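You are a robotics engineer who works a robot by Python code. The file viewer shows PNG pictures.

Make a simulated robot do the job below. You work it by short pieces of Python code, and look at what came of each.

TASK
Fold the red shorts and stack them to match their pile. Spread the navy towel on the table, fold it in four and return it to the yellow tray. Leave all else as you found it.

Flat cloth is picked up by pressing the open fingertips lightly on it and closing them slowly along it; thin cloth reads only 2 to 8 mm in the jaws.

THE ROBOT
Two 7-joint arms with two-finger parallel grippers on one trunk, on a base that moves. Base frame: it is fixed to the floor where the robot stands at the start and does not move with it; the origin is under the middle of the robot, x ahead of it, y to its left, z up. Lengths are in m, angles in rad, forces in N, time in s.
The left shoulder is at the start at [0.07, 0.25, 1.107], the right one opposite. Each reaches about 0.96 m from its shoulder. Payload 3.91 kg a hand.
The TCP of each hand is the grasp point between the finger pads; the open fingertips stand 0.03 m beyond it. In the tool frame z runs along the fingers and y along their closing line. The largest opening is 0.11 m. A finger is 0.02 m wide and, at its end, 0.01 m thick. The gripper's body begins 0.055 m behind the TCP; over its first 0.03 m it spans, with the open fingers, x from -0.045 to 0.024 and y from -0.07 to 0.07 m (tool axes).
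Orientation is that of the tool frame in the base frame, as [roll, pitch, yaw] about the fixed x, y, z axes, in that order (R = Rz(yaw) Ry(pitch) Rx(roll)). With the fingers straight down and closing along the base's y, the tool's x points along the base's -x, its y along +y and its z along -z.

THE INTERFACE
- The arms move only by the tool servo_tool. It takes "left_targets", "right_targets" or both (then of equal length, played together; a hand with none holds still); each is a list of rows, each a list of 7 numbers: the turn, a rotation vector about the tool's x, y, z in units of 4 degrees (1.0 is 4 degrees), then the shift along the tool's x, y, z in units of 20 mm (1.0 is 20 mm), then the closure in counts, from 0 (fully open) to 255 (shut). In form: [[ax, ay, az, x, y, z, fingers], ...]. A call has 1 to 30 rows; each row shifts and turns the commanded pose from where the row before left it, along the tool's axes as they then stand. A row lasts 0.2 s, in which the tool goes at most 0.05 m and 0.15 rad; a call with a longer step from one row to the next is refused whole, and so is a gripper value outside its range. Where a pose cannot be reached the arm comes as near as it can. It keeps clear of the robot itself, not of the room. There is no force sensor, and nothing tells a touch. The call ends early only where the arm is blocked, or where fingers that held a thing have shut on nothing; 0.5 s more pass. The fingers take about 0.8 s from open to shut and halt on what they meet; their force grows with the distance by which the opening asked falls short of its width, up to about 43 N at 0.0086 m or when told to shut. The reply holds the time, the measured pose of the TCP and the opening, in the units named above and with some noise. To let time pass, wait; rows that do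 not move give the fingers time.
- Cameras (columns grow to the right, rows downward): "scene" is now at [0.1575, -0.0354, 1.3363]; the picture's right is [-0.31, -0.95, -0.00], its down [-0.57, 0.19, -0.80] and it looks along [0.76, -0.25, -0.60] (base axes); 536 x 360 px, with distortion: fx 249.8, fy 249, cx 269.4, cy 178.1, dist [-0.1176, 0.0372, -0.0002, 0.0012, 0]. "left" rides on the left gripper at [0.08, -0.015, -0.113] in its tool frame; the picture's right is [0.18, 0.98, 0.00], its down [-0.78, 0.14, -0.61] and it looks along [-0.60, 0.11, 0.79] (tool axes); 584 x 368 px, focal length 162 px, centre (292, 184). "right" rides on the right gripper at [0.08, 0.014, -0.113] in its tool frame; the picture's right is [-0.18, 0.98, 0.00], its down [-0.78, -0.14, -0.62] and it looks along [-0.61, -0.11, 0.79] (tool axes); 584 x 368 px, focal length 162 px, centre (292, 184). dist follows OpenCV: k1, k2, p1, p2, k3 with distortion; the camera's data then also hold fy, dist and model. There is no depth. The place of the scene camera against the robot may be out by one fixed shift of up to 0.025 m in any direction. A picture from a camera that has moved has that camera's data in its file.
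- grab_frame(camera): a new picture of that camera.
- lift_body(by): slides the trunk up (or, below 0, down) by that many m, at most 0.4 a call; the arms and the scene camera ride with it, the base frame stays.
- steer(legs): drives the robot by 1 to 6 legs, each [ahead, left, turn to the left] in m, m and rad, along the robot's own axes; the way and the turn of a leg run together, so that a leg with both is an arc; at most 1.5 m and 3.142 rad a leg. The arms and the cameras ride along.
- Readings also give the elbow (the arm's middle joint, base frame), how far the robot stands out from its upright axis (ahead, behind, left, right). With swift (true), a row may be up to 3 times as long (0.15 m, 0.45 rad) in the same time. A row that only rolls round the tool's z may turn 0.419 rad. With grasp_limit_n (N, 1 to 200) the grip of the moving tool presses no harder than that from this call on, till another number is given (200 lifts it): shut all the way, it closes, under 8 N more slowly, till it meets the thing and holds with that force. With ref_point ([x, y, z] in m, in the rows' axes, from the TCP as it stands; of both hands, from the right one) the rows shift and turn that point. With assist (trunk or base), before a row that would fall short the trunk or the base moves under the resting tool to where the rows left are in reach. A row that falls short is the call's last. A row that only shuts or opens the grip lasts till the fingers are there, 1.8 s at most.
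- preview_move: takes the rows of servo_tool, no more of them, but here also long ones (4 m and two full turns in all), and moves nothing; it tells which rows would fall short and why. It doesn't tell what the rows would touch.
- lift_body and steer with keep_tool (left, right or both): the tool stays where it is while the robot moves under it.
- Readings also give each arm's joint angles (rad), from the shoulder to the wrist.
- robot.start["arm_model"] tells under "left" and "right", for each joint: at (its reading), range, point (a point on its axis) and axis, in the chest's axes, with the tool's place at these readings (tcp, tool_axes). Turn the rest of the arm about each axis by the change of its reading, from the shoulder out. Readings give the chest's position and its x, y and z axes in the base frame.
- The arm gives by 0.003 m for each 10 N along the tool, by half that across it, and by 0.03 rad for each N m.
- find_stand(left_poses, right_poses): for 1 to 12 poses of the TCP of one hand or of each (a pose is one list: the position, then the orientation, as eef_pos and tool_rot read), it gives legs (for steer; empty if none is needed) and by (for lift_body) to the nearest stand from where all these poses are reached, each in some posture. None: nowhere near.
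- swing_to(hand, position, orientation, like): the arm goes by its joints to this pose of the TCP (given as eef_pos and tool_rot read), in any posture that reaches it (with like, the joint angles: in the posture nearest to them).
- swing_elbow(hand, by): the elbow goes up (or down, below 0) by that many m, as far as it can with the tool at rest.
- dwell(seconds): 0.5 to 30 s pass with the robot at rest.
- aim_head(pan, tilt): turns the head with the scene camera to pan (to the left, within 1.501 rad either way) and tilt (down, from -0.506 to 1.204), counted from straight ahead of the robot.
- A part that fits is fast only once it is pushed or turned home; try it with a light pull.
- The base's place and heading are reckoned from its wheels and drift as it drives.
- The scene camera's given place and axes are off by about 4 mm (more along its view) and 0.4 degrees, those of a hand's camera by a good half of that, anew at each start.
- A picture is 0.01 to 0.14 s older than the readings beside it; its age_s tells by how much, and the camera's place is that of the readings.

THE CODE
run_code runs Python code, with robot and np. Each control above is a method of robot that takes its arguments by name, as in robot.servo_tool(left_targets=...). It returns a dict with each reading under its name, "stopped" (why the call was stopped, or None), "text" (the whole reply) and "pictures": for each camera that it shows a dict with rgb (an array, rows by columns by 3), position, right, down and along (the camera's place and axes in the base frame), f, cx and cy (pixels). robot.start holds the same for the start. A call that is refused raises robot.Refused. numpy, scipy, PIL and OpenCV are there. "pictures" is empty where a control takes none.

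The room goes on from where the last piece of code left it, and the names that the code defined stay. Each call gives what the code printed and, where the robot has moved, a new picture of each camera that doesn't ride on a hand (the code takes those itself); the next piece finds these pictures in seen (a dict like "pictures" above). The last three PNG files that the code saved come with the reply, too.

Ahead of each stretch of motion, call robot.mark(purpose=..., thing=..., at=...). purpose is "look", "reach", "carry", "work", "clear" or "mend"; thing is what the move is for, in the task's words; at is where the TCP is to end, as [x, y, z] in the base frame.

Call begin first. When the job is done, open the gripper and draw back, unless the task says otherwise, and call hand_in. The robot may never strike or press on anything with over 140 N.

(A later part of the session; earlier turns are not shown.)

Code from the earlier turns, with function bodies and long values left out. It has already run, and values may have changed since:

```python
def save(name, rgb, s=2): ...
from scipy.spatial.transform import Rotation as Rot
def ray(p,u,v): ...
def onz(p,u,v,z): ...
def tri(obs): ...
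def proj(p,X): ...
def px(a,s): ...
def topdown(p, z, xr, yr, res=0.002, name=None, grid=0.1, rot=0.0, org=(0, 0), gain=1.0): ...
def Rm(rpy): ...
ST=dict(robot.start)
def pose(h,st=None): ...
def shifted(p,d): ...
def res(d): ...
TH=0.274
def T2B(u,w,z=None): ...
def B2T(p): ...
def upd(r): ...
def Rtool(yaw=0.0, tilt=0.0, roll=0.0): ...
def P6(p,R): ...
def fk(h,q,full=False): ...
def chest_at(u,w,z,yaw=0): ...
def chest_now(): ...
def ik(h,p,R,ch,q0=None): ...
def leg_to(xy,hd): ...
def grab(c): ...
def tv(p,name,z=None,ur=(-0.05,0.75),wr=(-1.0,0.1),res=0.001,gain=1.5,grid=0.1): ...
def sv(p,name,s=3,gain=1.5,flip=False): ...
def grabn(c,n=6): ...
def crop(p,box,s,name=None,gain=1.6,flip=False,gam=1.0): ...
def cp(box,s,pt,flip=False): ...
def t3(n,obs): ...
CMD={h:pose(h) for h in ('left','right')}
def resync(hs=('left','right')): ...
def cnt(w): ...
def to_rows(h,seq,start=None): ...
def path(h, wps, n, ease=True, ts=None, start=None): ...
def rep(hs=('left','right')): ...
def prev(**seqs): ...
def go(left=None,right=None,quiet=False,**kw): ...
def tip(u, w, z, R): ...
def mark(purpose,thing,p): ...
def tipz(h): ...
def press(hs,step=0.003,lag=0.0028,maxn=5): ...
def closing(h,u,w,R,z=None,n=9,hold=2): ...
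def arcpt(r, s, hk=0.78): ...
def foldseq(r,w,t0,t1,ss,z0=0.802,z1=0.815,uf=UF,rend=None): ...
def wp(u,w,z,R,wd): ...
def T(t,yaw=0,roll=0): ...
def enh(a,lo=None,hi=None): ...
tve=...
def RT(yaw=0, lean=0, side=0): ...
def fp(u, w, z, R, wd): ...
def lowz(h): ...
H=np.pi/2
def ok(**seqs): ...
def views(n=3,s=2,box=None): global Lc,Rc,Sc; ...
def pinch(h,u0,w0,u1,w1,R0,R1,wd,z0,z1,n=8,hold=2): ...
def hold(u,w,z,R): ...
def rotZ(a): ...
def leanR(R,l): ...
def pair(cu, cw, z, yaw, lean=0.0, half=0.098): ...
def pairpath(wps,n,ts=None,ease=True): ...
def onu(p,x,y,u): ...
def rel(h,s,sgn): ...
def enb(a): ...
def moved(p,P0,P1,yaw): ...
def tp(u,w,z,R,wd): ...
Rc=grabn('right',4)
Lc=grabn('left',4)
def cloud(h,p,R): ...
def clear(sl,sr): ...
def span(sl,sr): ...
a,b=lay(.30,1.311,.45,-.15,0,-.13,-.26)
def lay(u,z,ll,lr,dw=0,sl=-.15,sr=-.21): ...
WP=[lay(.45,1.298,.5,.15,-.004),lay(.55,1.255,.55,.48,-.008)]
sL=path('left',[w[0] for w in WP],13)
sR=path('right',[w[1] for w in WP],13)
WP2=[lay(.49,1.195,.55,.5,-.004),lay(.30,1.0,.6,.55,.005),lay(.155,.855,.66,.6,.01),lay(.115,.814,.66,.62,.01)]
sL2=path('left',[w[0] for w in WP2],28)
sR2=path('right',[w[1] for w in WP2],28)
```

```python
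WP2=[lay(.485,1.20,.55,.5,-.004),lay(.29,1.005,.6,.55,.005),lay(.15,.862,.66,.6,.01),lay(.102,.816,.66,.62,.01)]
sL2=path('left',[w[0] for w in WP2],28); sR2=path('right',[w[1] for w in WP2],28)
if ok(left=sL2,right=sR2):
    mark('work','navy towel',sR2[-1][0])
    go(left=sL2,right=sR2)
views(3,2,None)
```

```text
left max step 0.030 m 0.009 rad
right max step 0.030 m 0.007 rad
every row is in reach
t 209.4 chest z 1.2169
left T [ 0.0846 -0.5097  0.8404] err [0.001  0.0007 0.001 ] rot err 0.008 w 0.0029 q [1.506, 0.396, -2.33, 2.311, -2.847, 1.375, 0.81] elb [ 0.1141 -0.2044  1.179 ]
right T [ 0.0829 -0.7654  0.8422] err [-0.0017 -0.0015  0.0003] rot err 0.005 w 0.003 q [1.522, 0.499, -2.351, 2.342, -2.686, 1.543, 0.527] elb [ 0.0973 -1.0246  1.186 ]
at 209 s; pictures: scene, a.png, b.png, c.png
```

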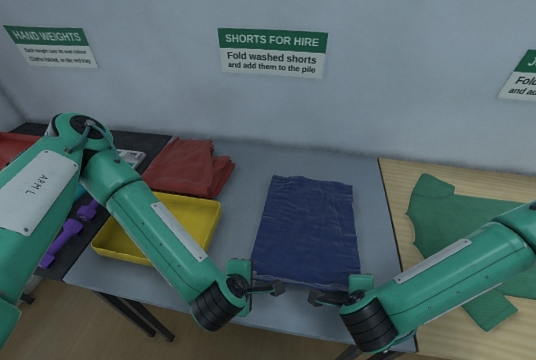

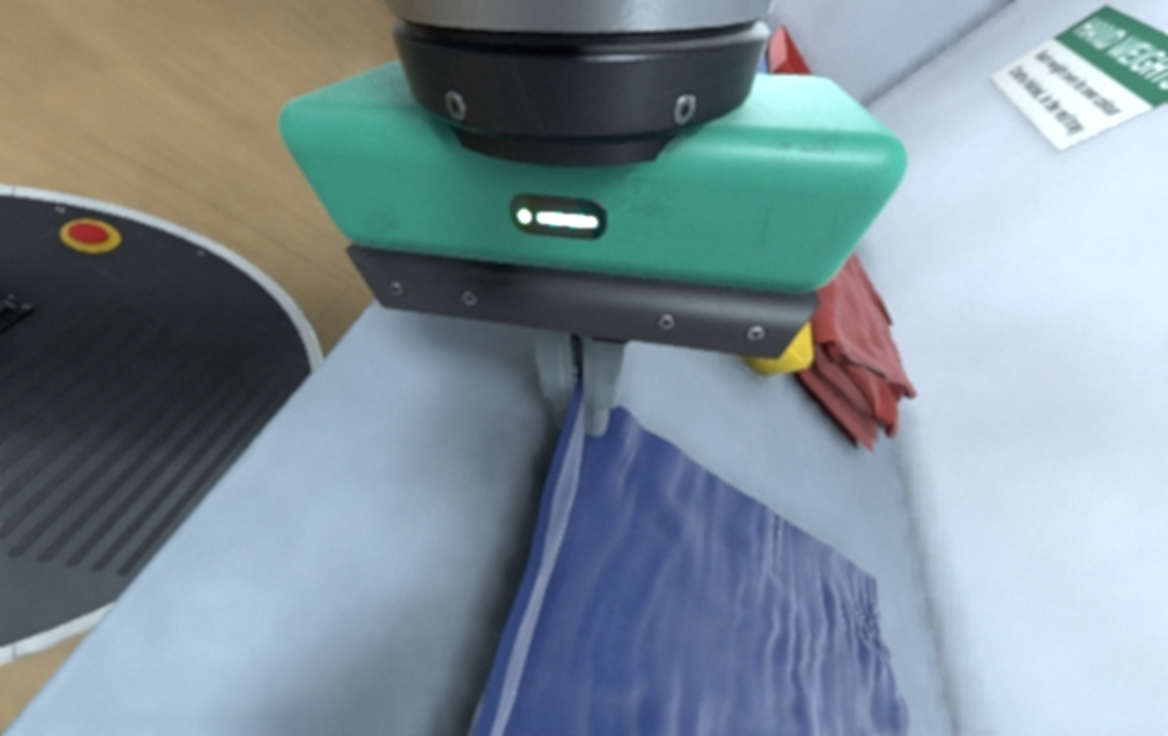

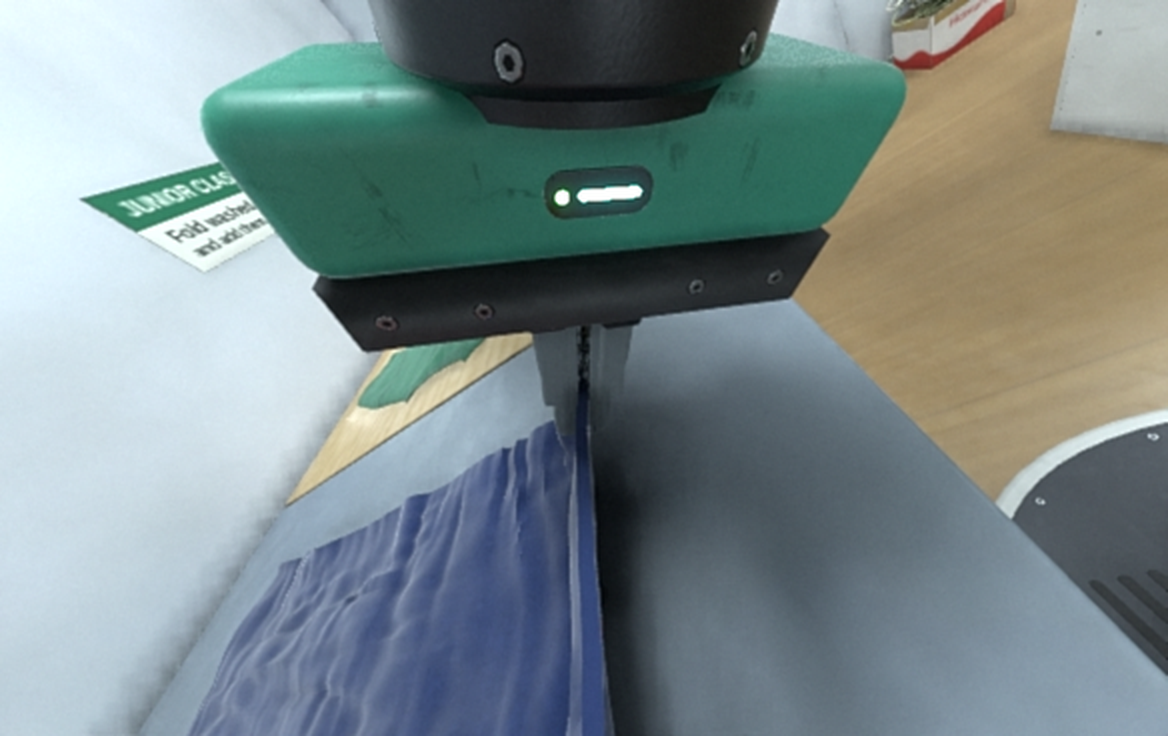

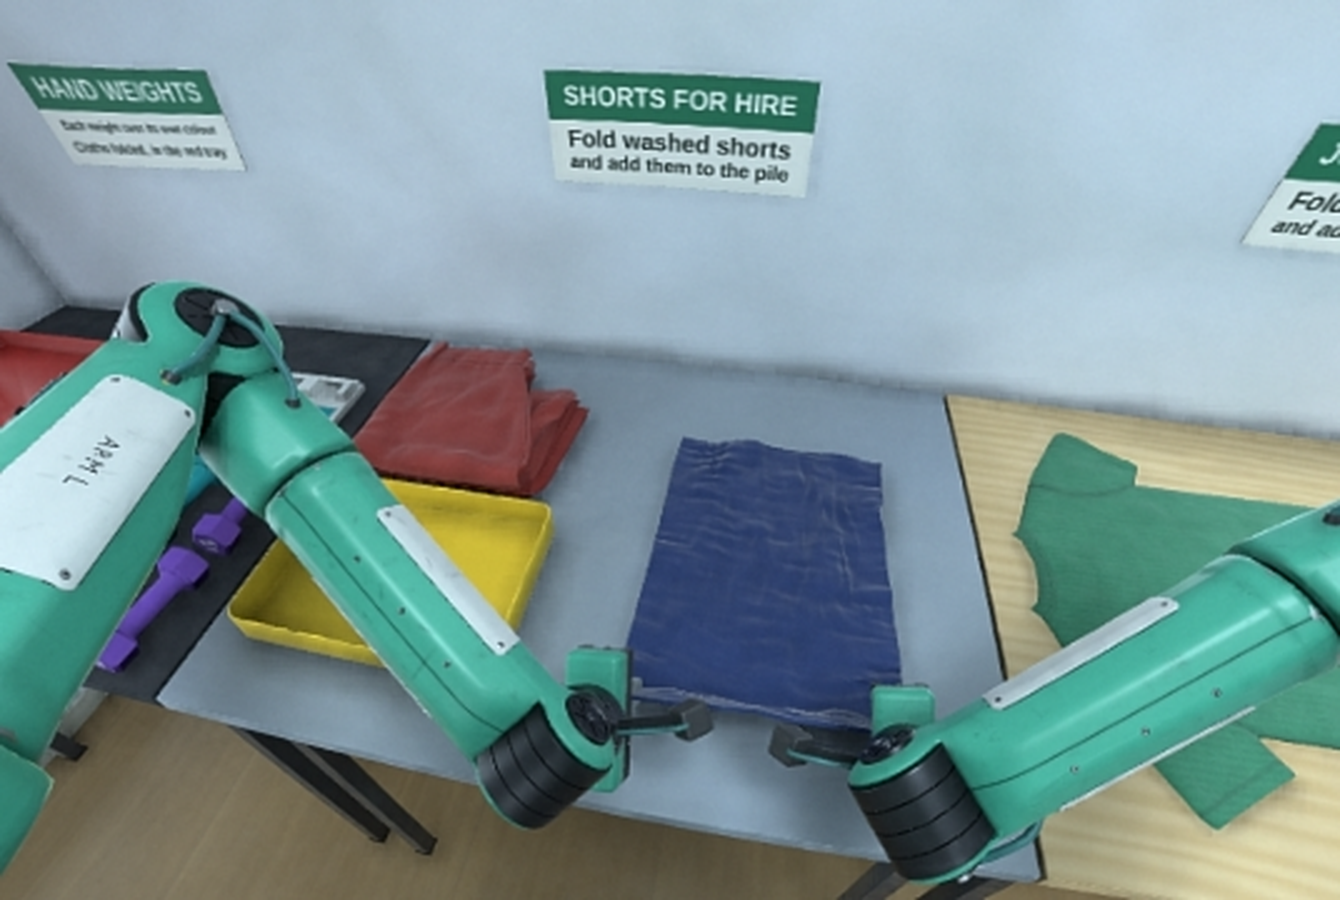

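```python
Sc=grabn('scene',8)
tve(Sc,'a.png',0.80,(0.0,0.62),(-0.92,-0.40),0.0006,0.05,2.0)
crop(Sc,(235,160,385,310),8,'b.png',2.6)
```

```text
at 209 s; pictures: a.png, b.png
```

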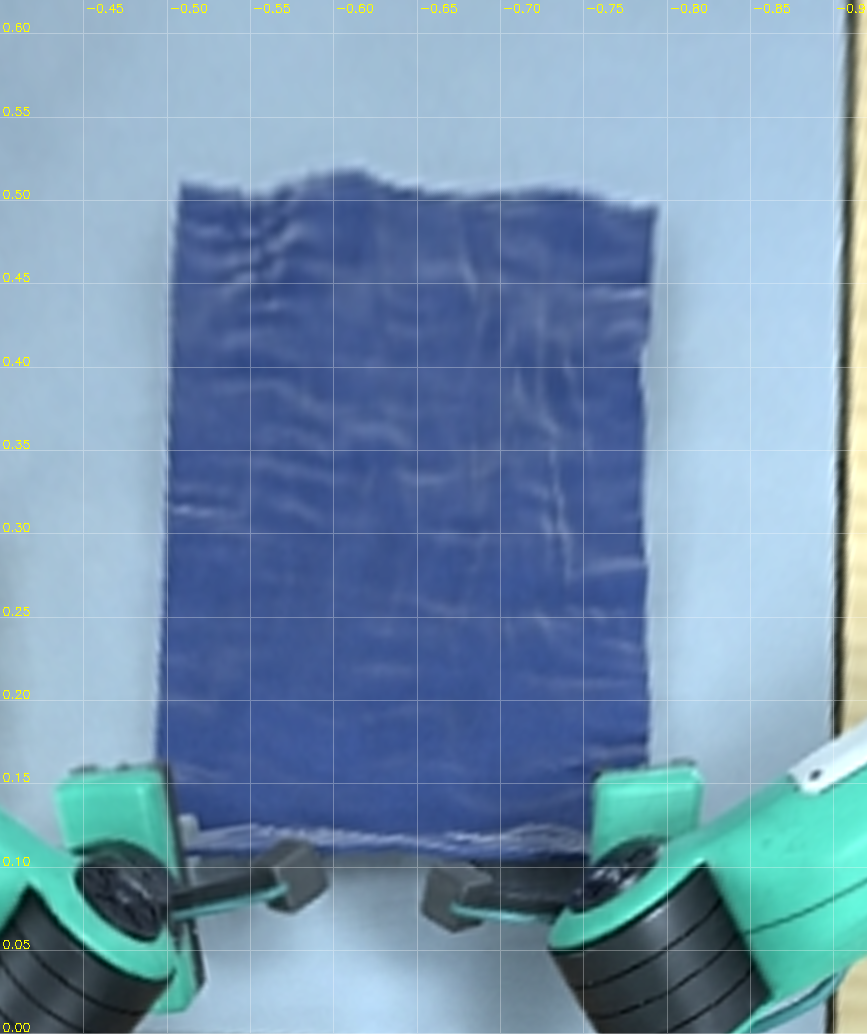

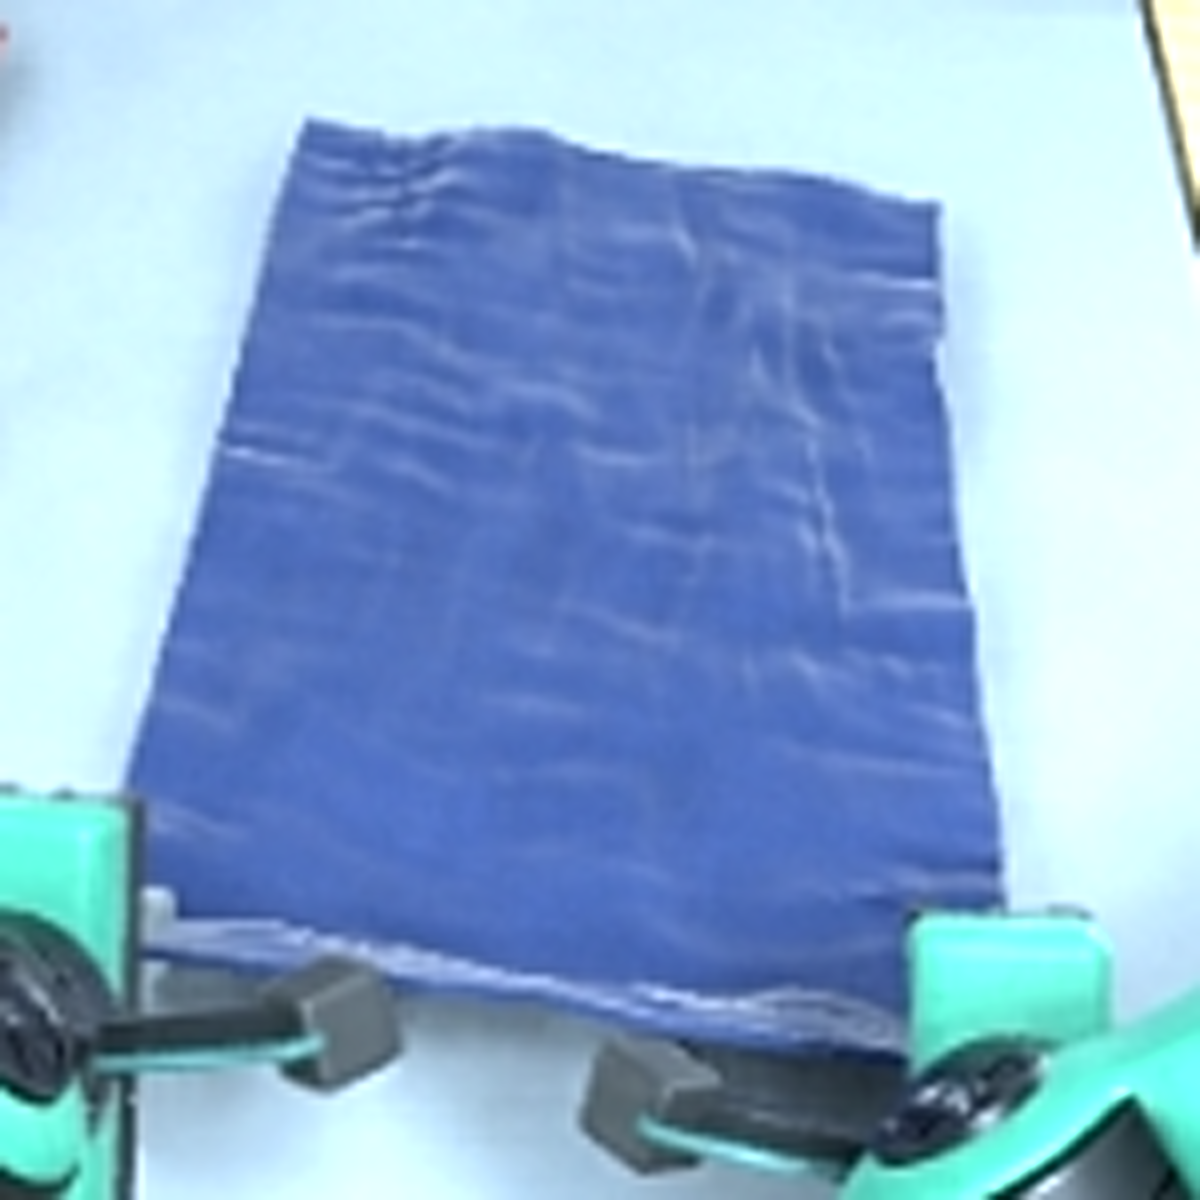

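```python
RL0=RT(H,.66,-.15); RR0=RT(-H,.62,-.21)
RL1=RT(H,0.0,-.07); RR1=RT(-H,0.0,.07)
def rel(w,R0):
    return [fp(.098,w,.806,R0,0.0),fp(.097,w,.804,R0,.015),fp(.096,w,.804,R0,.03),fp(.094,w,.804,R0,.034)]
aL=rel(-.514,RL0); aR=rel(-.769,RR0)
bL=path('left',[fp(.055,-.514,.809,RL0,.04),fp(.04,-.514,.84,RL0,.045),fp(.10,-.515,.905,RT(H,.4,-.12),.055),fp(.25,-.518,.91,RT(H,.08,-.08),.065)],18,start=aL[-1])
bR=path('right',[fp(.055,-.769,.809,RR0,.04),fp(.04,-.769,.84,RR0,.045),fp(.10,-.769,.905,RT(-H,.38,-.08),.055),fp(.25,-.767,.91,RT(-H,.08,.06),.065)],18,start=aR[-1])
print(clear(aL+bL,aR+bR))
if ok(left=aL+bL,right=aR+bR):
    mark('clear','navy towel',bR[-1][0])
    go(left=aL+bL,right=aR+bR)
views(4,2,None)
```

```text
[0.04  0.04  0.04  0.04  0.04  0.04  0.04  0.04  0.039 0.041 0.043 0.047 0.05  0.053 0.054 0.055 0.055 0.056 0.056 0.056 0.057 0.057]
left max step 0.028 m 0.068 rad
right max step 0.028 m 0.071 rad
right hand would fall short: row 9, 10, 11 (row 9: joint 4 at its end (1 is at the shoulder); short by 0.006 m and 0.0 rad; another posture of the arm reaches the last pose; with assist the robot looks for a place from which the rows are in reach)
at 209 s; pictures: scene, a.png, b.png, c.png
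```

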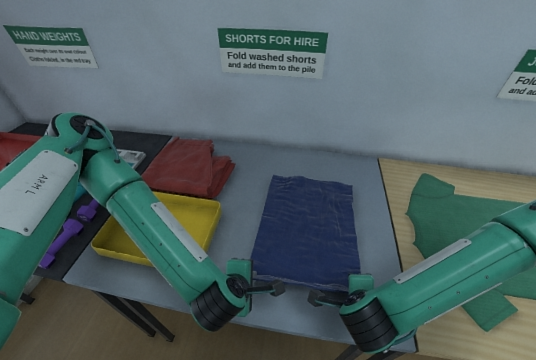

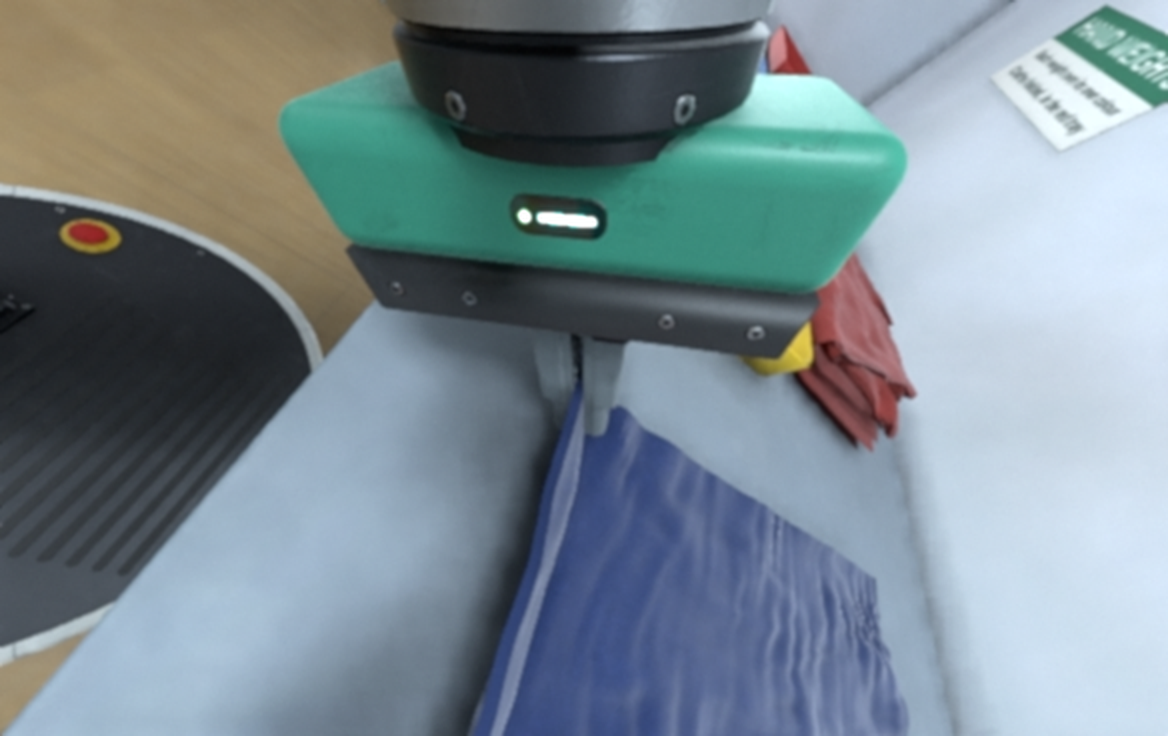

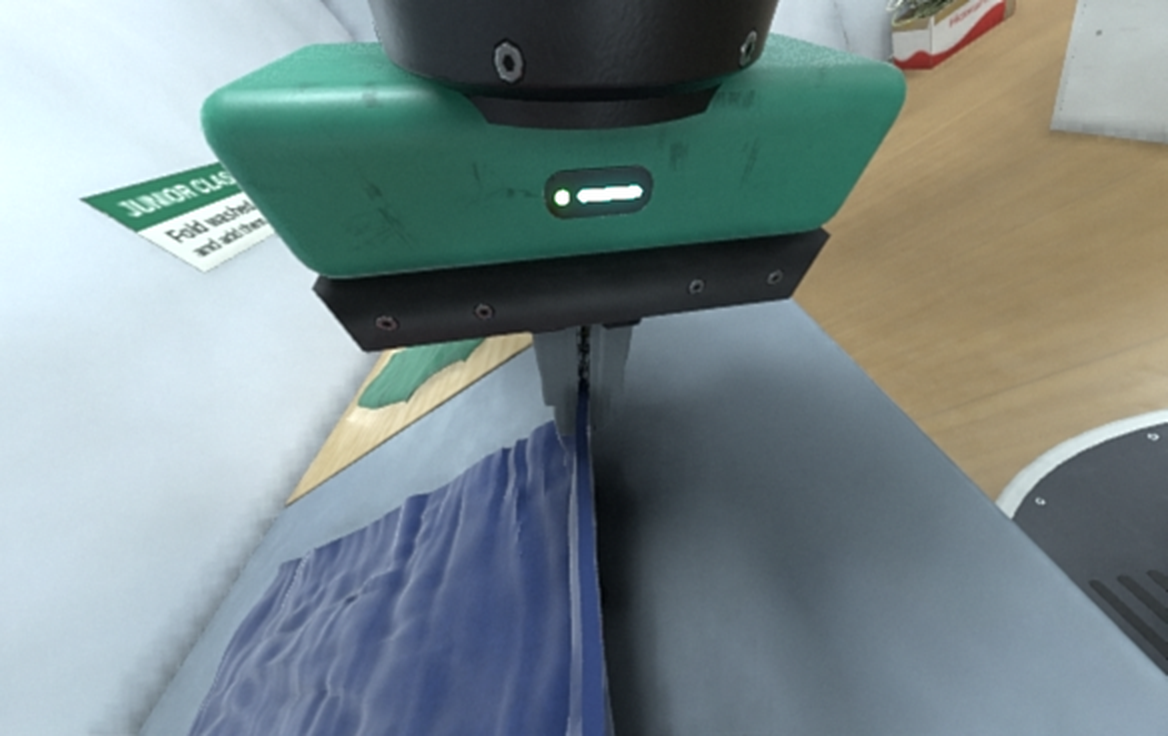

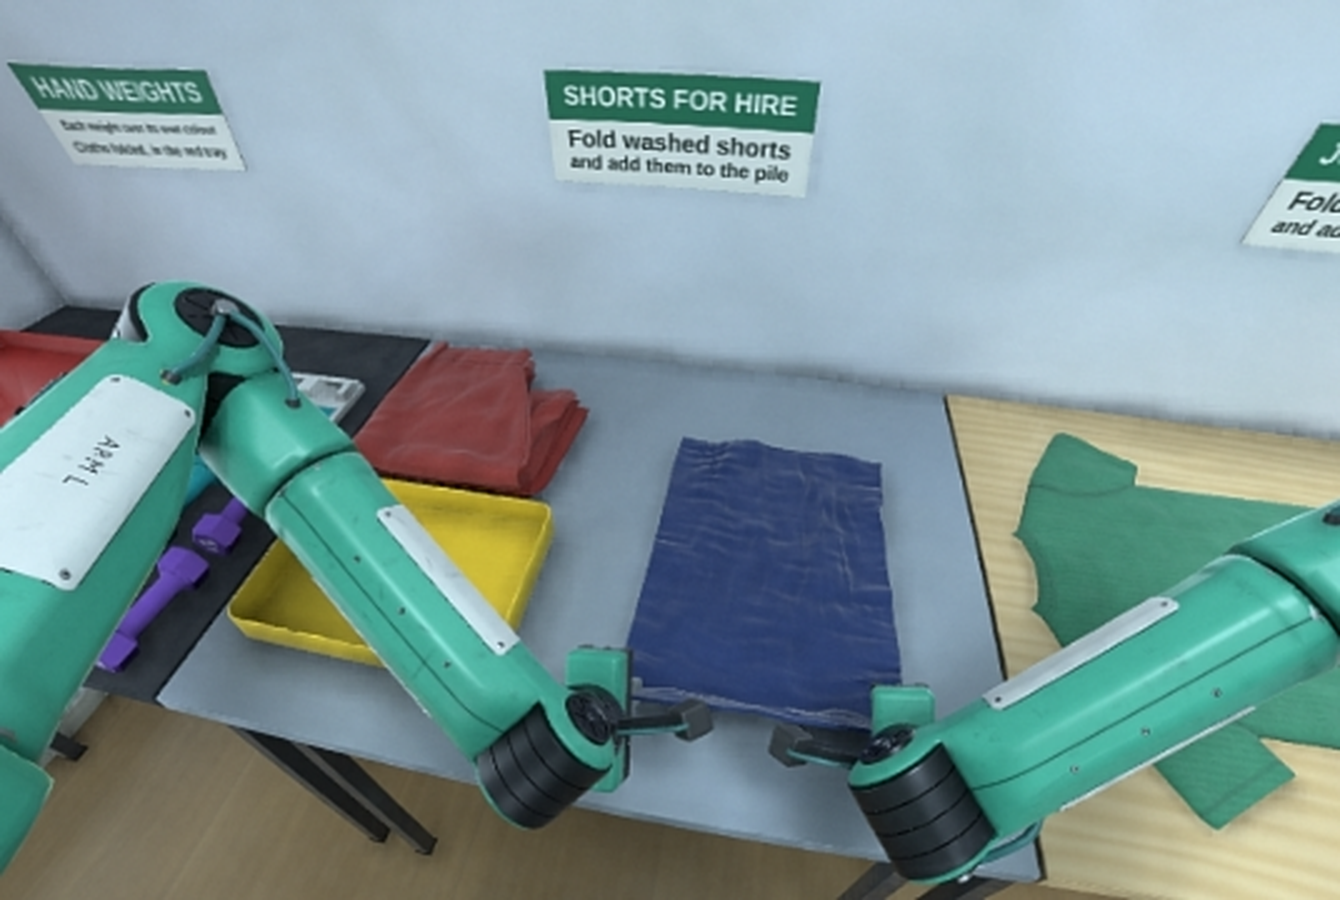

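```python
bL=path('left',[fp(.06,-.514,.809,RT(H,.62,-.15),.04),fp(.05,-.514,.84,RT(H,.52,-.14),.045),fp(.11,-.515,.90,RT(H,.3,-.11),.055),fp(.25,-.518,.91,RT(H,.06,-.08),.065)],18,start=aL[-1])
bR=path('right',[fp(.06,-.769,.809,RT(-H,.58,-.2),.04),fp(.05,-.769,.84,RT(-H,.48,-.17),.045),fp(.11,-.769,.90,RT(-H,.28,-.06),.055),fp(.25,-.767,.91,RT(-H,.06,.06),.065)],18,start=aR[-1])
print(clear(aL+bL,aR+bR))
if ok(left=aL+bL,right=aR+bR):
    mark('clear','navy towel',bR[-1][0])
    go(left=aL+bL,right=aR+bR)
    views(4,2,None)
```

```text
[0.04  0.04  0.04  0.04  0.04  0.04  0.04  0.04  0.04  0.043 0.046 0.049 0.053 0.054 0.054 0.055 0.055 0.056 0.056 0.056 0.057 0.057]
left max step 0.025 m 0.055 rad
right max step 0.025 m 0.057 rad
every row is in reach
t 214.4 chest z 1.2159
left T [ 0.249  -0.513   0.9436] err [0.0008 0.0026 0.0004] rot err 0.003 w 0.0655 q [1.796, 0.45, -2.079, 1.763, -1.475, 1.042, -0.321] elb [ 0.1022 -0.1867  1.2891]
right T [ 0.2473 -0.7728  0.9424] err [-0.0009 -0.0041 -0.0006] rot err 0.005 w 0.0639 q [1.758, 0.681, -2.037, 1.834, -1.55, 1.121, -0.443] elb [ 0.0581 -1.0831  1.268 ]
at 214 s; pictures: scene, a.png, b.png, c.png
```

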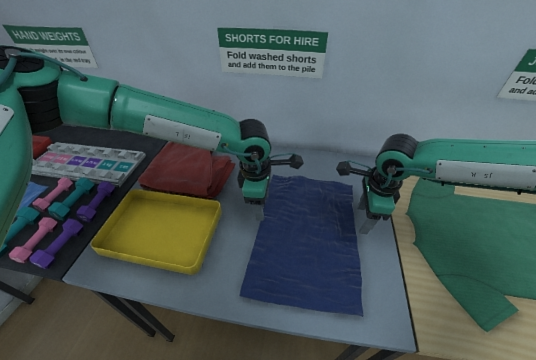

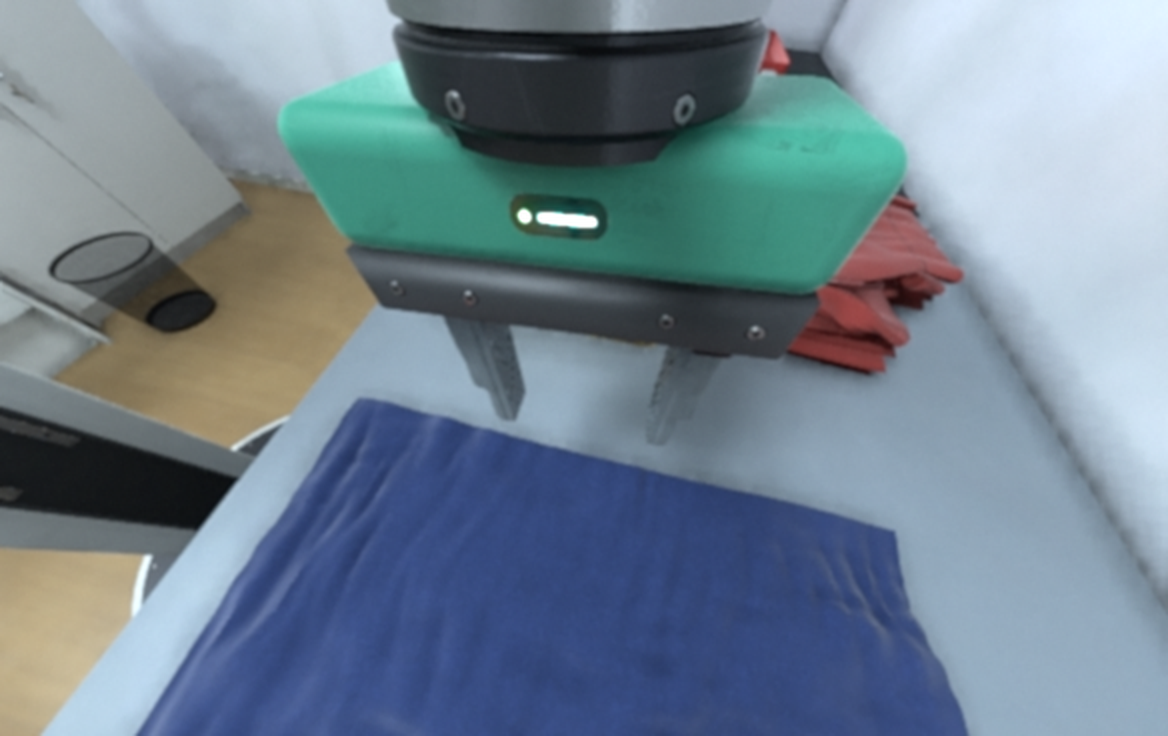

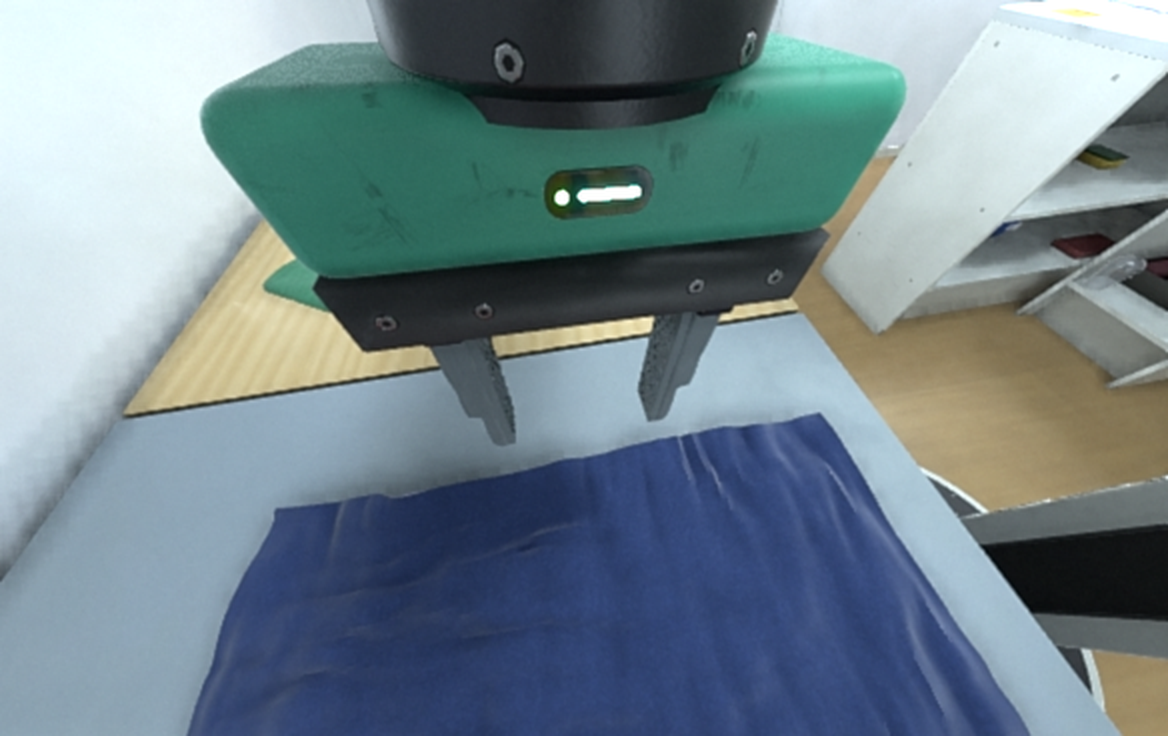

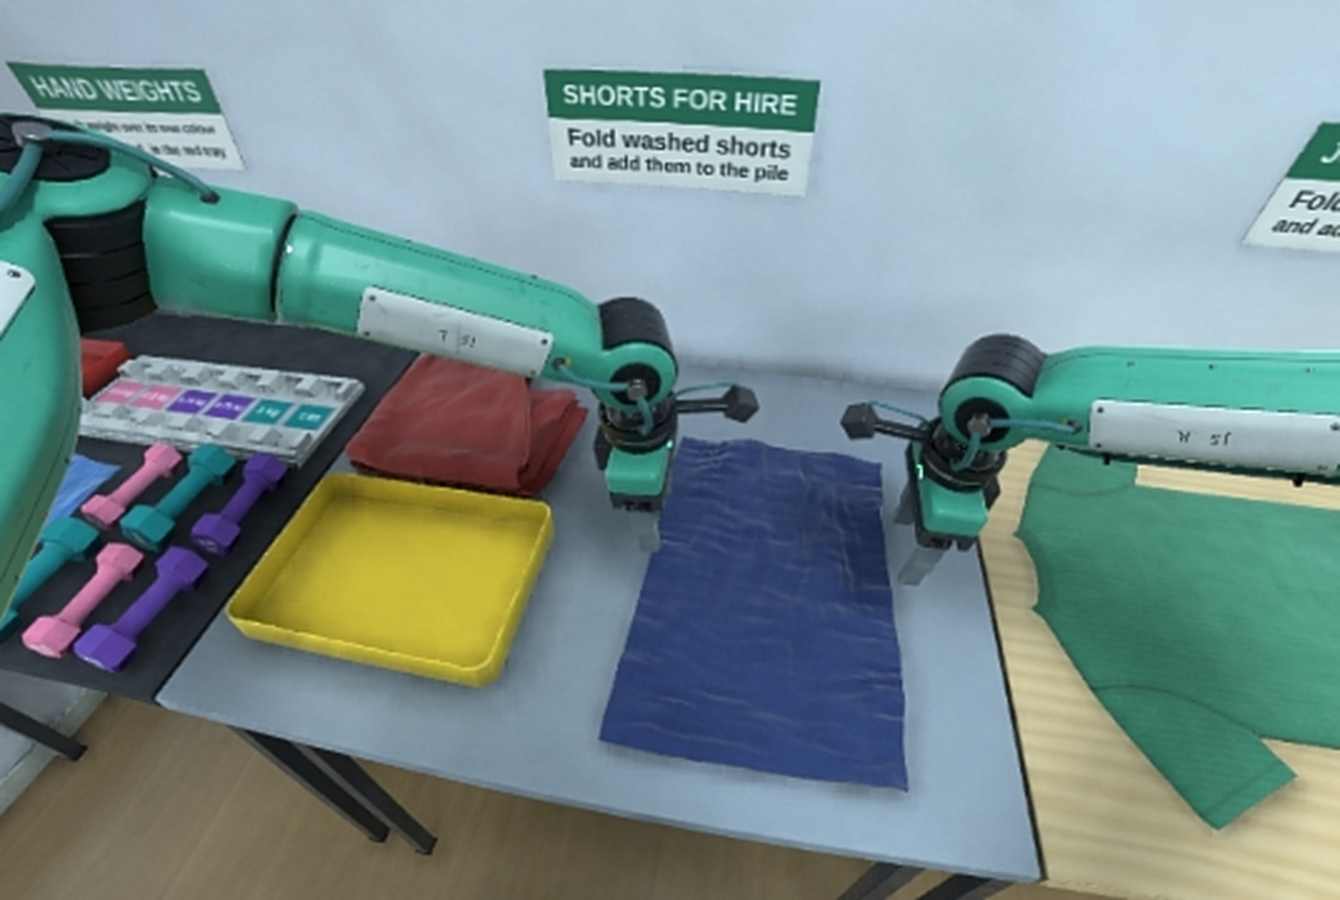

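```python
tve(Sc,'c.png',0.80,(0.0,0.56),(-0.86,-0.44),0.0006,0.05,2.0)
tve(Lc,'a.png',0.80,(0.0,0.56),(-0.86,-0.44),0.0006,0.05,1.6)
tve(Rc,'b.png',0.80,(0.0,0.56),(-0.86,-0.44),0.0006,0.05,1.6)
```

```text
at 214 s; pictures: c.png, a.png, b.png
```

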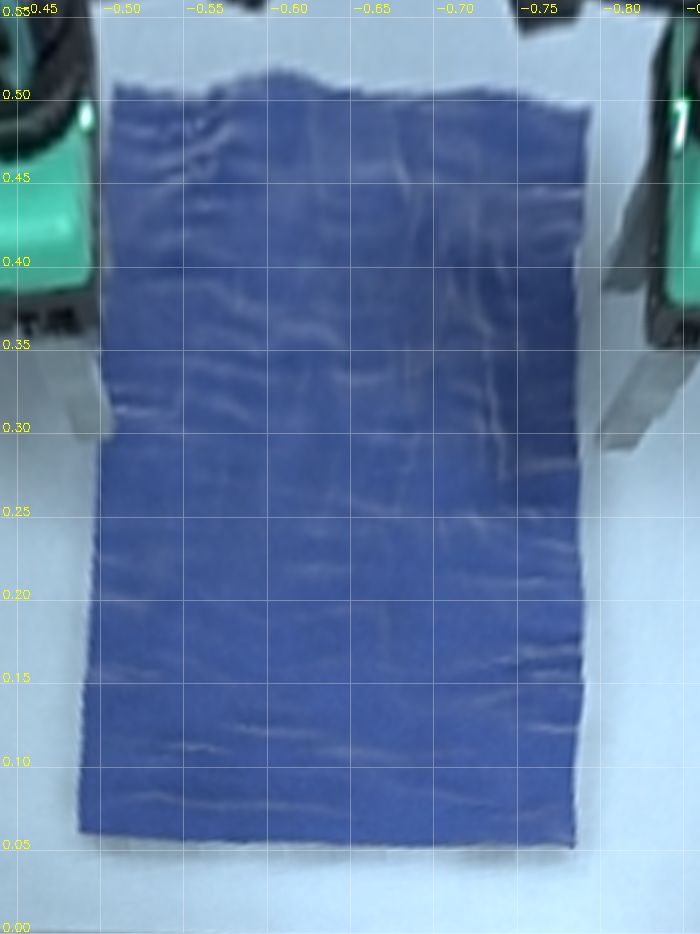

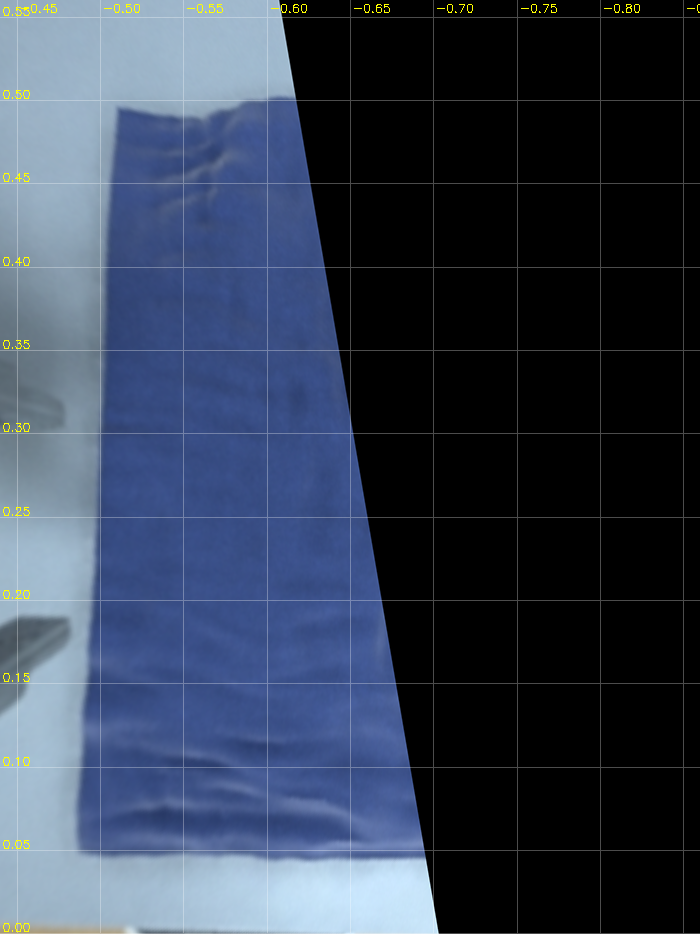

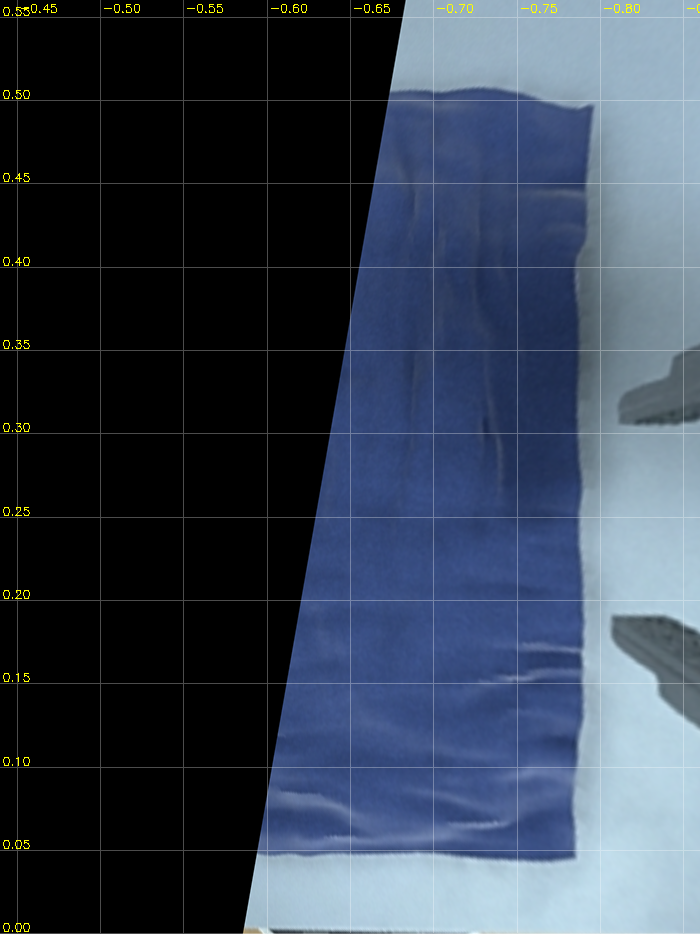

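```python
RL1=RT(H,0.0,-.06); RR1=RT(-H,0.0,.06)
uL,wL,uR,wR=.274,-.521,.271,-.766
dL=path('left',[fp(uL-.002,wL,.84,RL1,.052),fp(uL,wL,.806,RL1,.05)],8)+[fp(uL,wL,.801,RL1,.05),fp(uL,wL,.7972,RL1,.05)]
dR=path('right',[fp(uR-.002,wR,.84,RR1,.052),fp(uR,wR,.806,RR1,.05)],8)+[fp(uR,wR,.801,RR1,.05),fp(uR,wR,.7972,RR1,.05)]
print(clear(dL,dR))
if ok(left=dL,right=dR):
    mark('reach','navy towel',dR[-1][0])
    go(left=dL,right=dR)
    print(lowz('left'),lowz('right'))
    views(3,2,(220,140,400,330))
```

```text
[0.056 0.054 0.053 0.052 0.051 0.05  0.05  0.051 0.051 0.051]
left max step 0.018 m 0.015 rad
right max step 0.018 m 0.014 rad
every row is in reach
t 216.9 chest z 1.2162
left T [ 0.2748 -0.5158  0.8313] err [0.0008 0.0034 0.0036] rot err 0.007 w 0.0495 q [1.587, 0.354, -2.115, 1.52, -1.504, 0.979, -0.428] elb [ 0.1224 -0.2224  1.2122]
right T [ 0.2701 -0.7722  0.8301] err [-0.0009 -0.0044  0.0024] rot err 0.004 w 0.0498 q [1.562, 0.579, -2.079, 1.602, -1.562, 1.009, -0.56] elb [ 0.0851 -1.0503  1.204 ]
0.8006628649205548 0.799437570189978
at 217 s; pictures: scene, a.png, b.png, c.png
```

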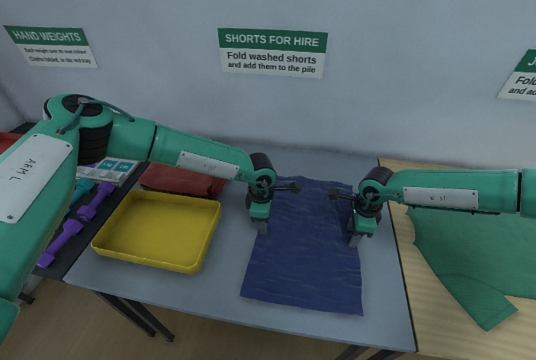

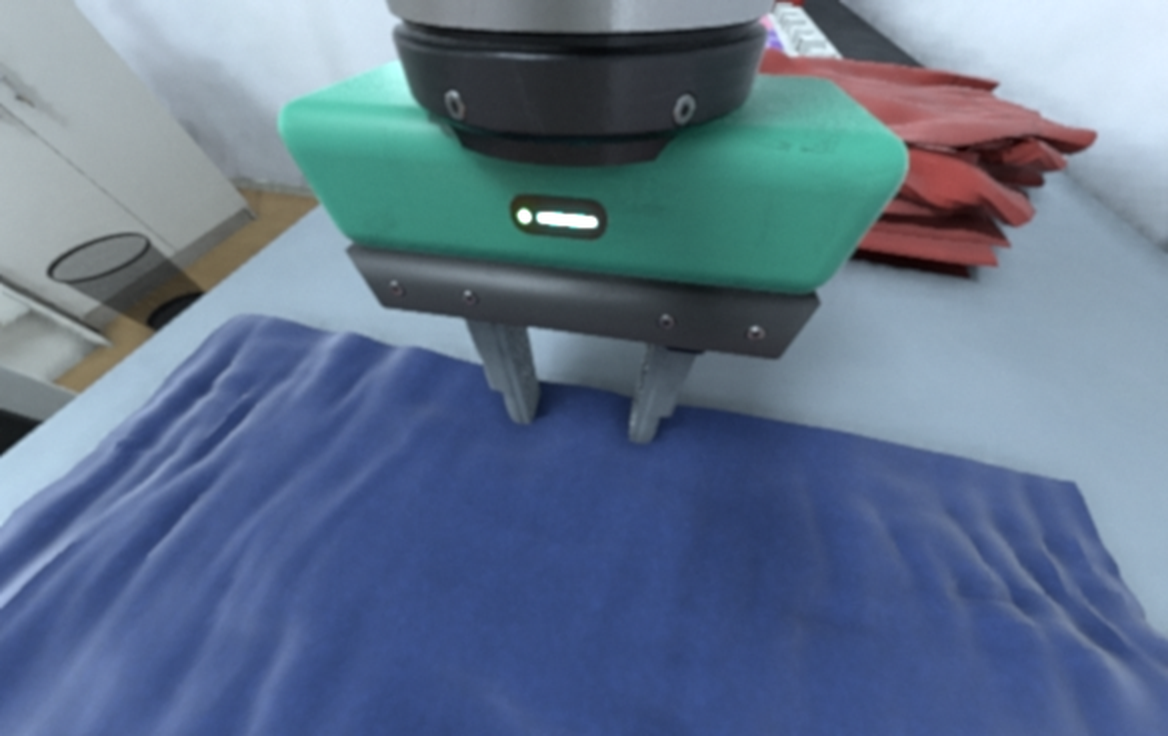

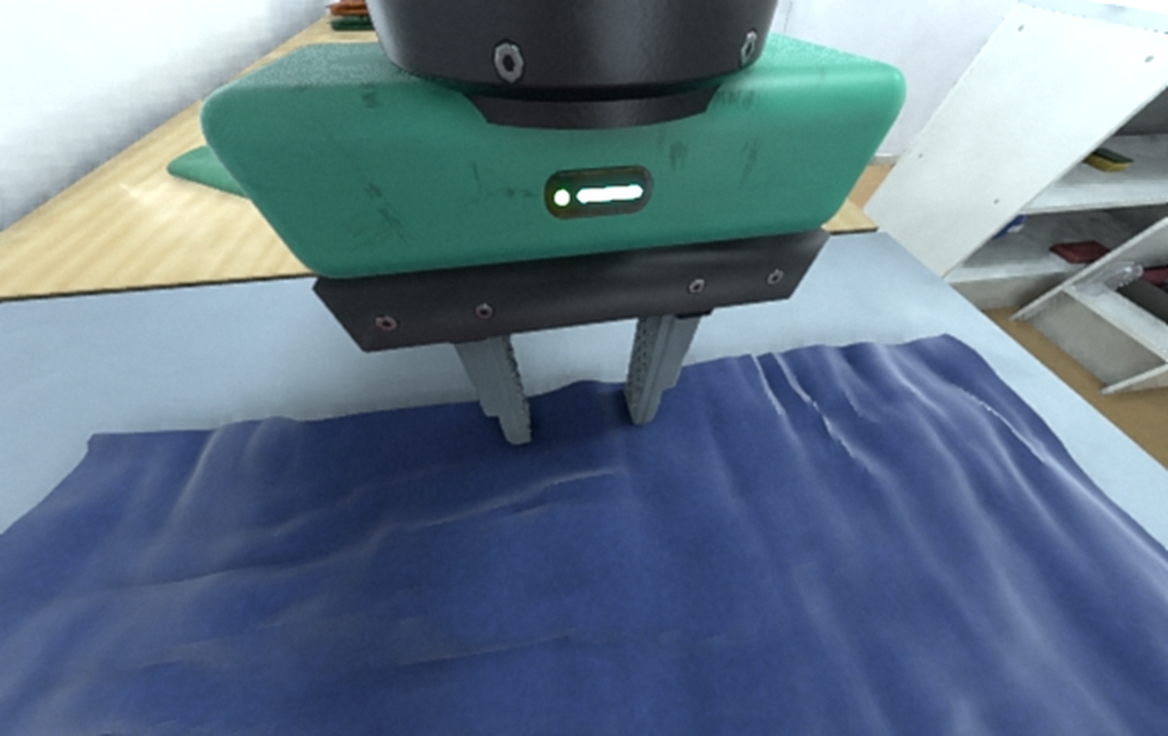

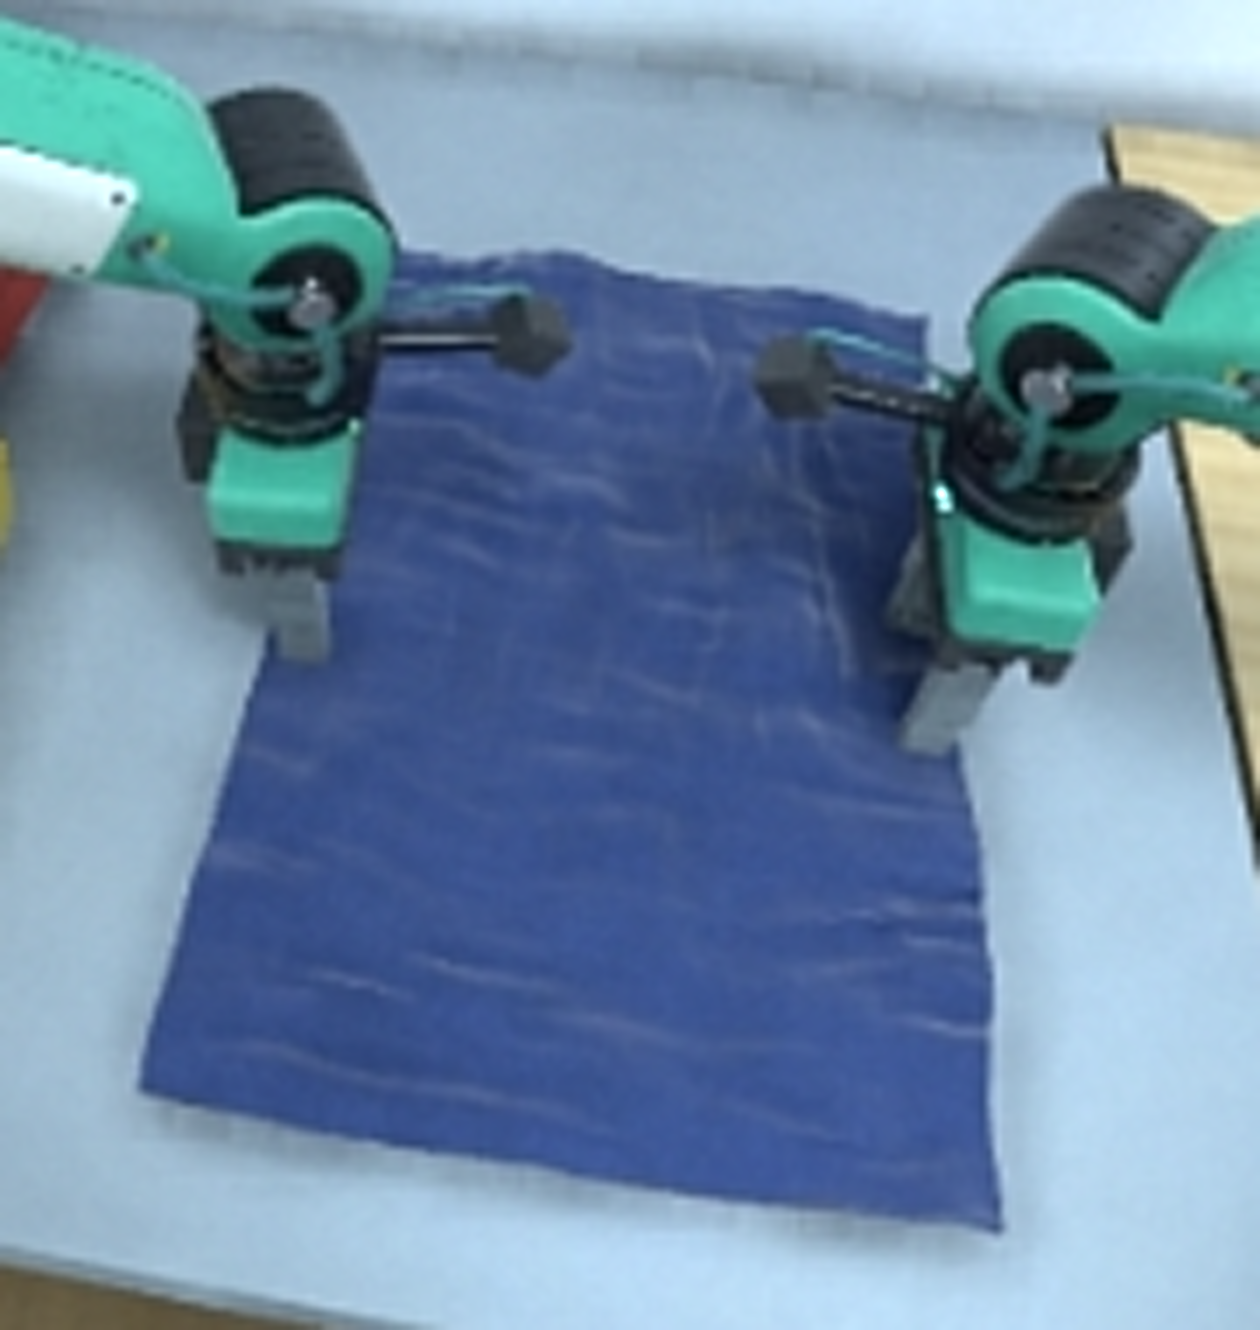

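```python
Z=Rot.from_euler('z',TH)
CMD['left']=(CMD['left'][0]+Z.apply([.0008,.0028,.0003]),CMD['left'][1]); CMD['right']=(CMD['right'][0]+Z.apply([-.0009,-.004,-.0006]),CMD['right'][1])
uL,wL,uR,wR=.2748,-.5182,.2701,-.770
pL=pinch('left',uL,wL,uL,wL,RL1,RL1,.05,.7976,.7984,n=8,hold=2)[1:]
pR=pinch('right',uR,wR,uR,wR,RR1,RR1,.05,.7967,.7974,n=8,hold=2)[1:]
mark('work','navy towel',pR[-1][0])
go(left=pL,right=pR)
print(lowz('left'),lowz('right'))
views(3,2,(220,140,400,330))
```

```text
t 224.2 chest z 1.216
left T [ 0.2754 -0.5155  0.832 ] err [0.0006 0.0009 0.0031] rot err 0.007 w 0.0081 q [1.588, 0.356, -2.115, 1.524, -1.508, 0.977, -0.429] elb [ 0.1226 -0.2215  1.2118]
right T [ 0.2706 -0.7725  0.8306] err [ 0.0005 -0.0007  0.0027] rot err 0.005 w 0.0073 q [1.562, 0.583, -2.077, 1.607, -1.569, 1.005, -0.548] elb [ 0.0839 -1.0508  1.204 ]
0.8013789514770239 0.8000245146254267
at 224 s; pictures: scene, a.png, b.png, c.png
```

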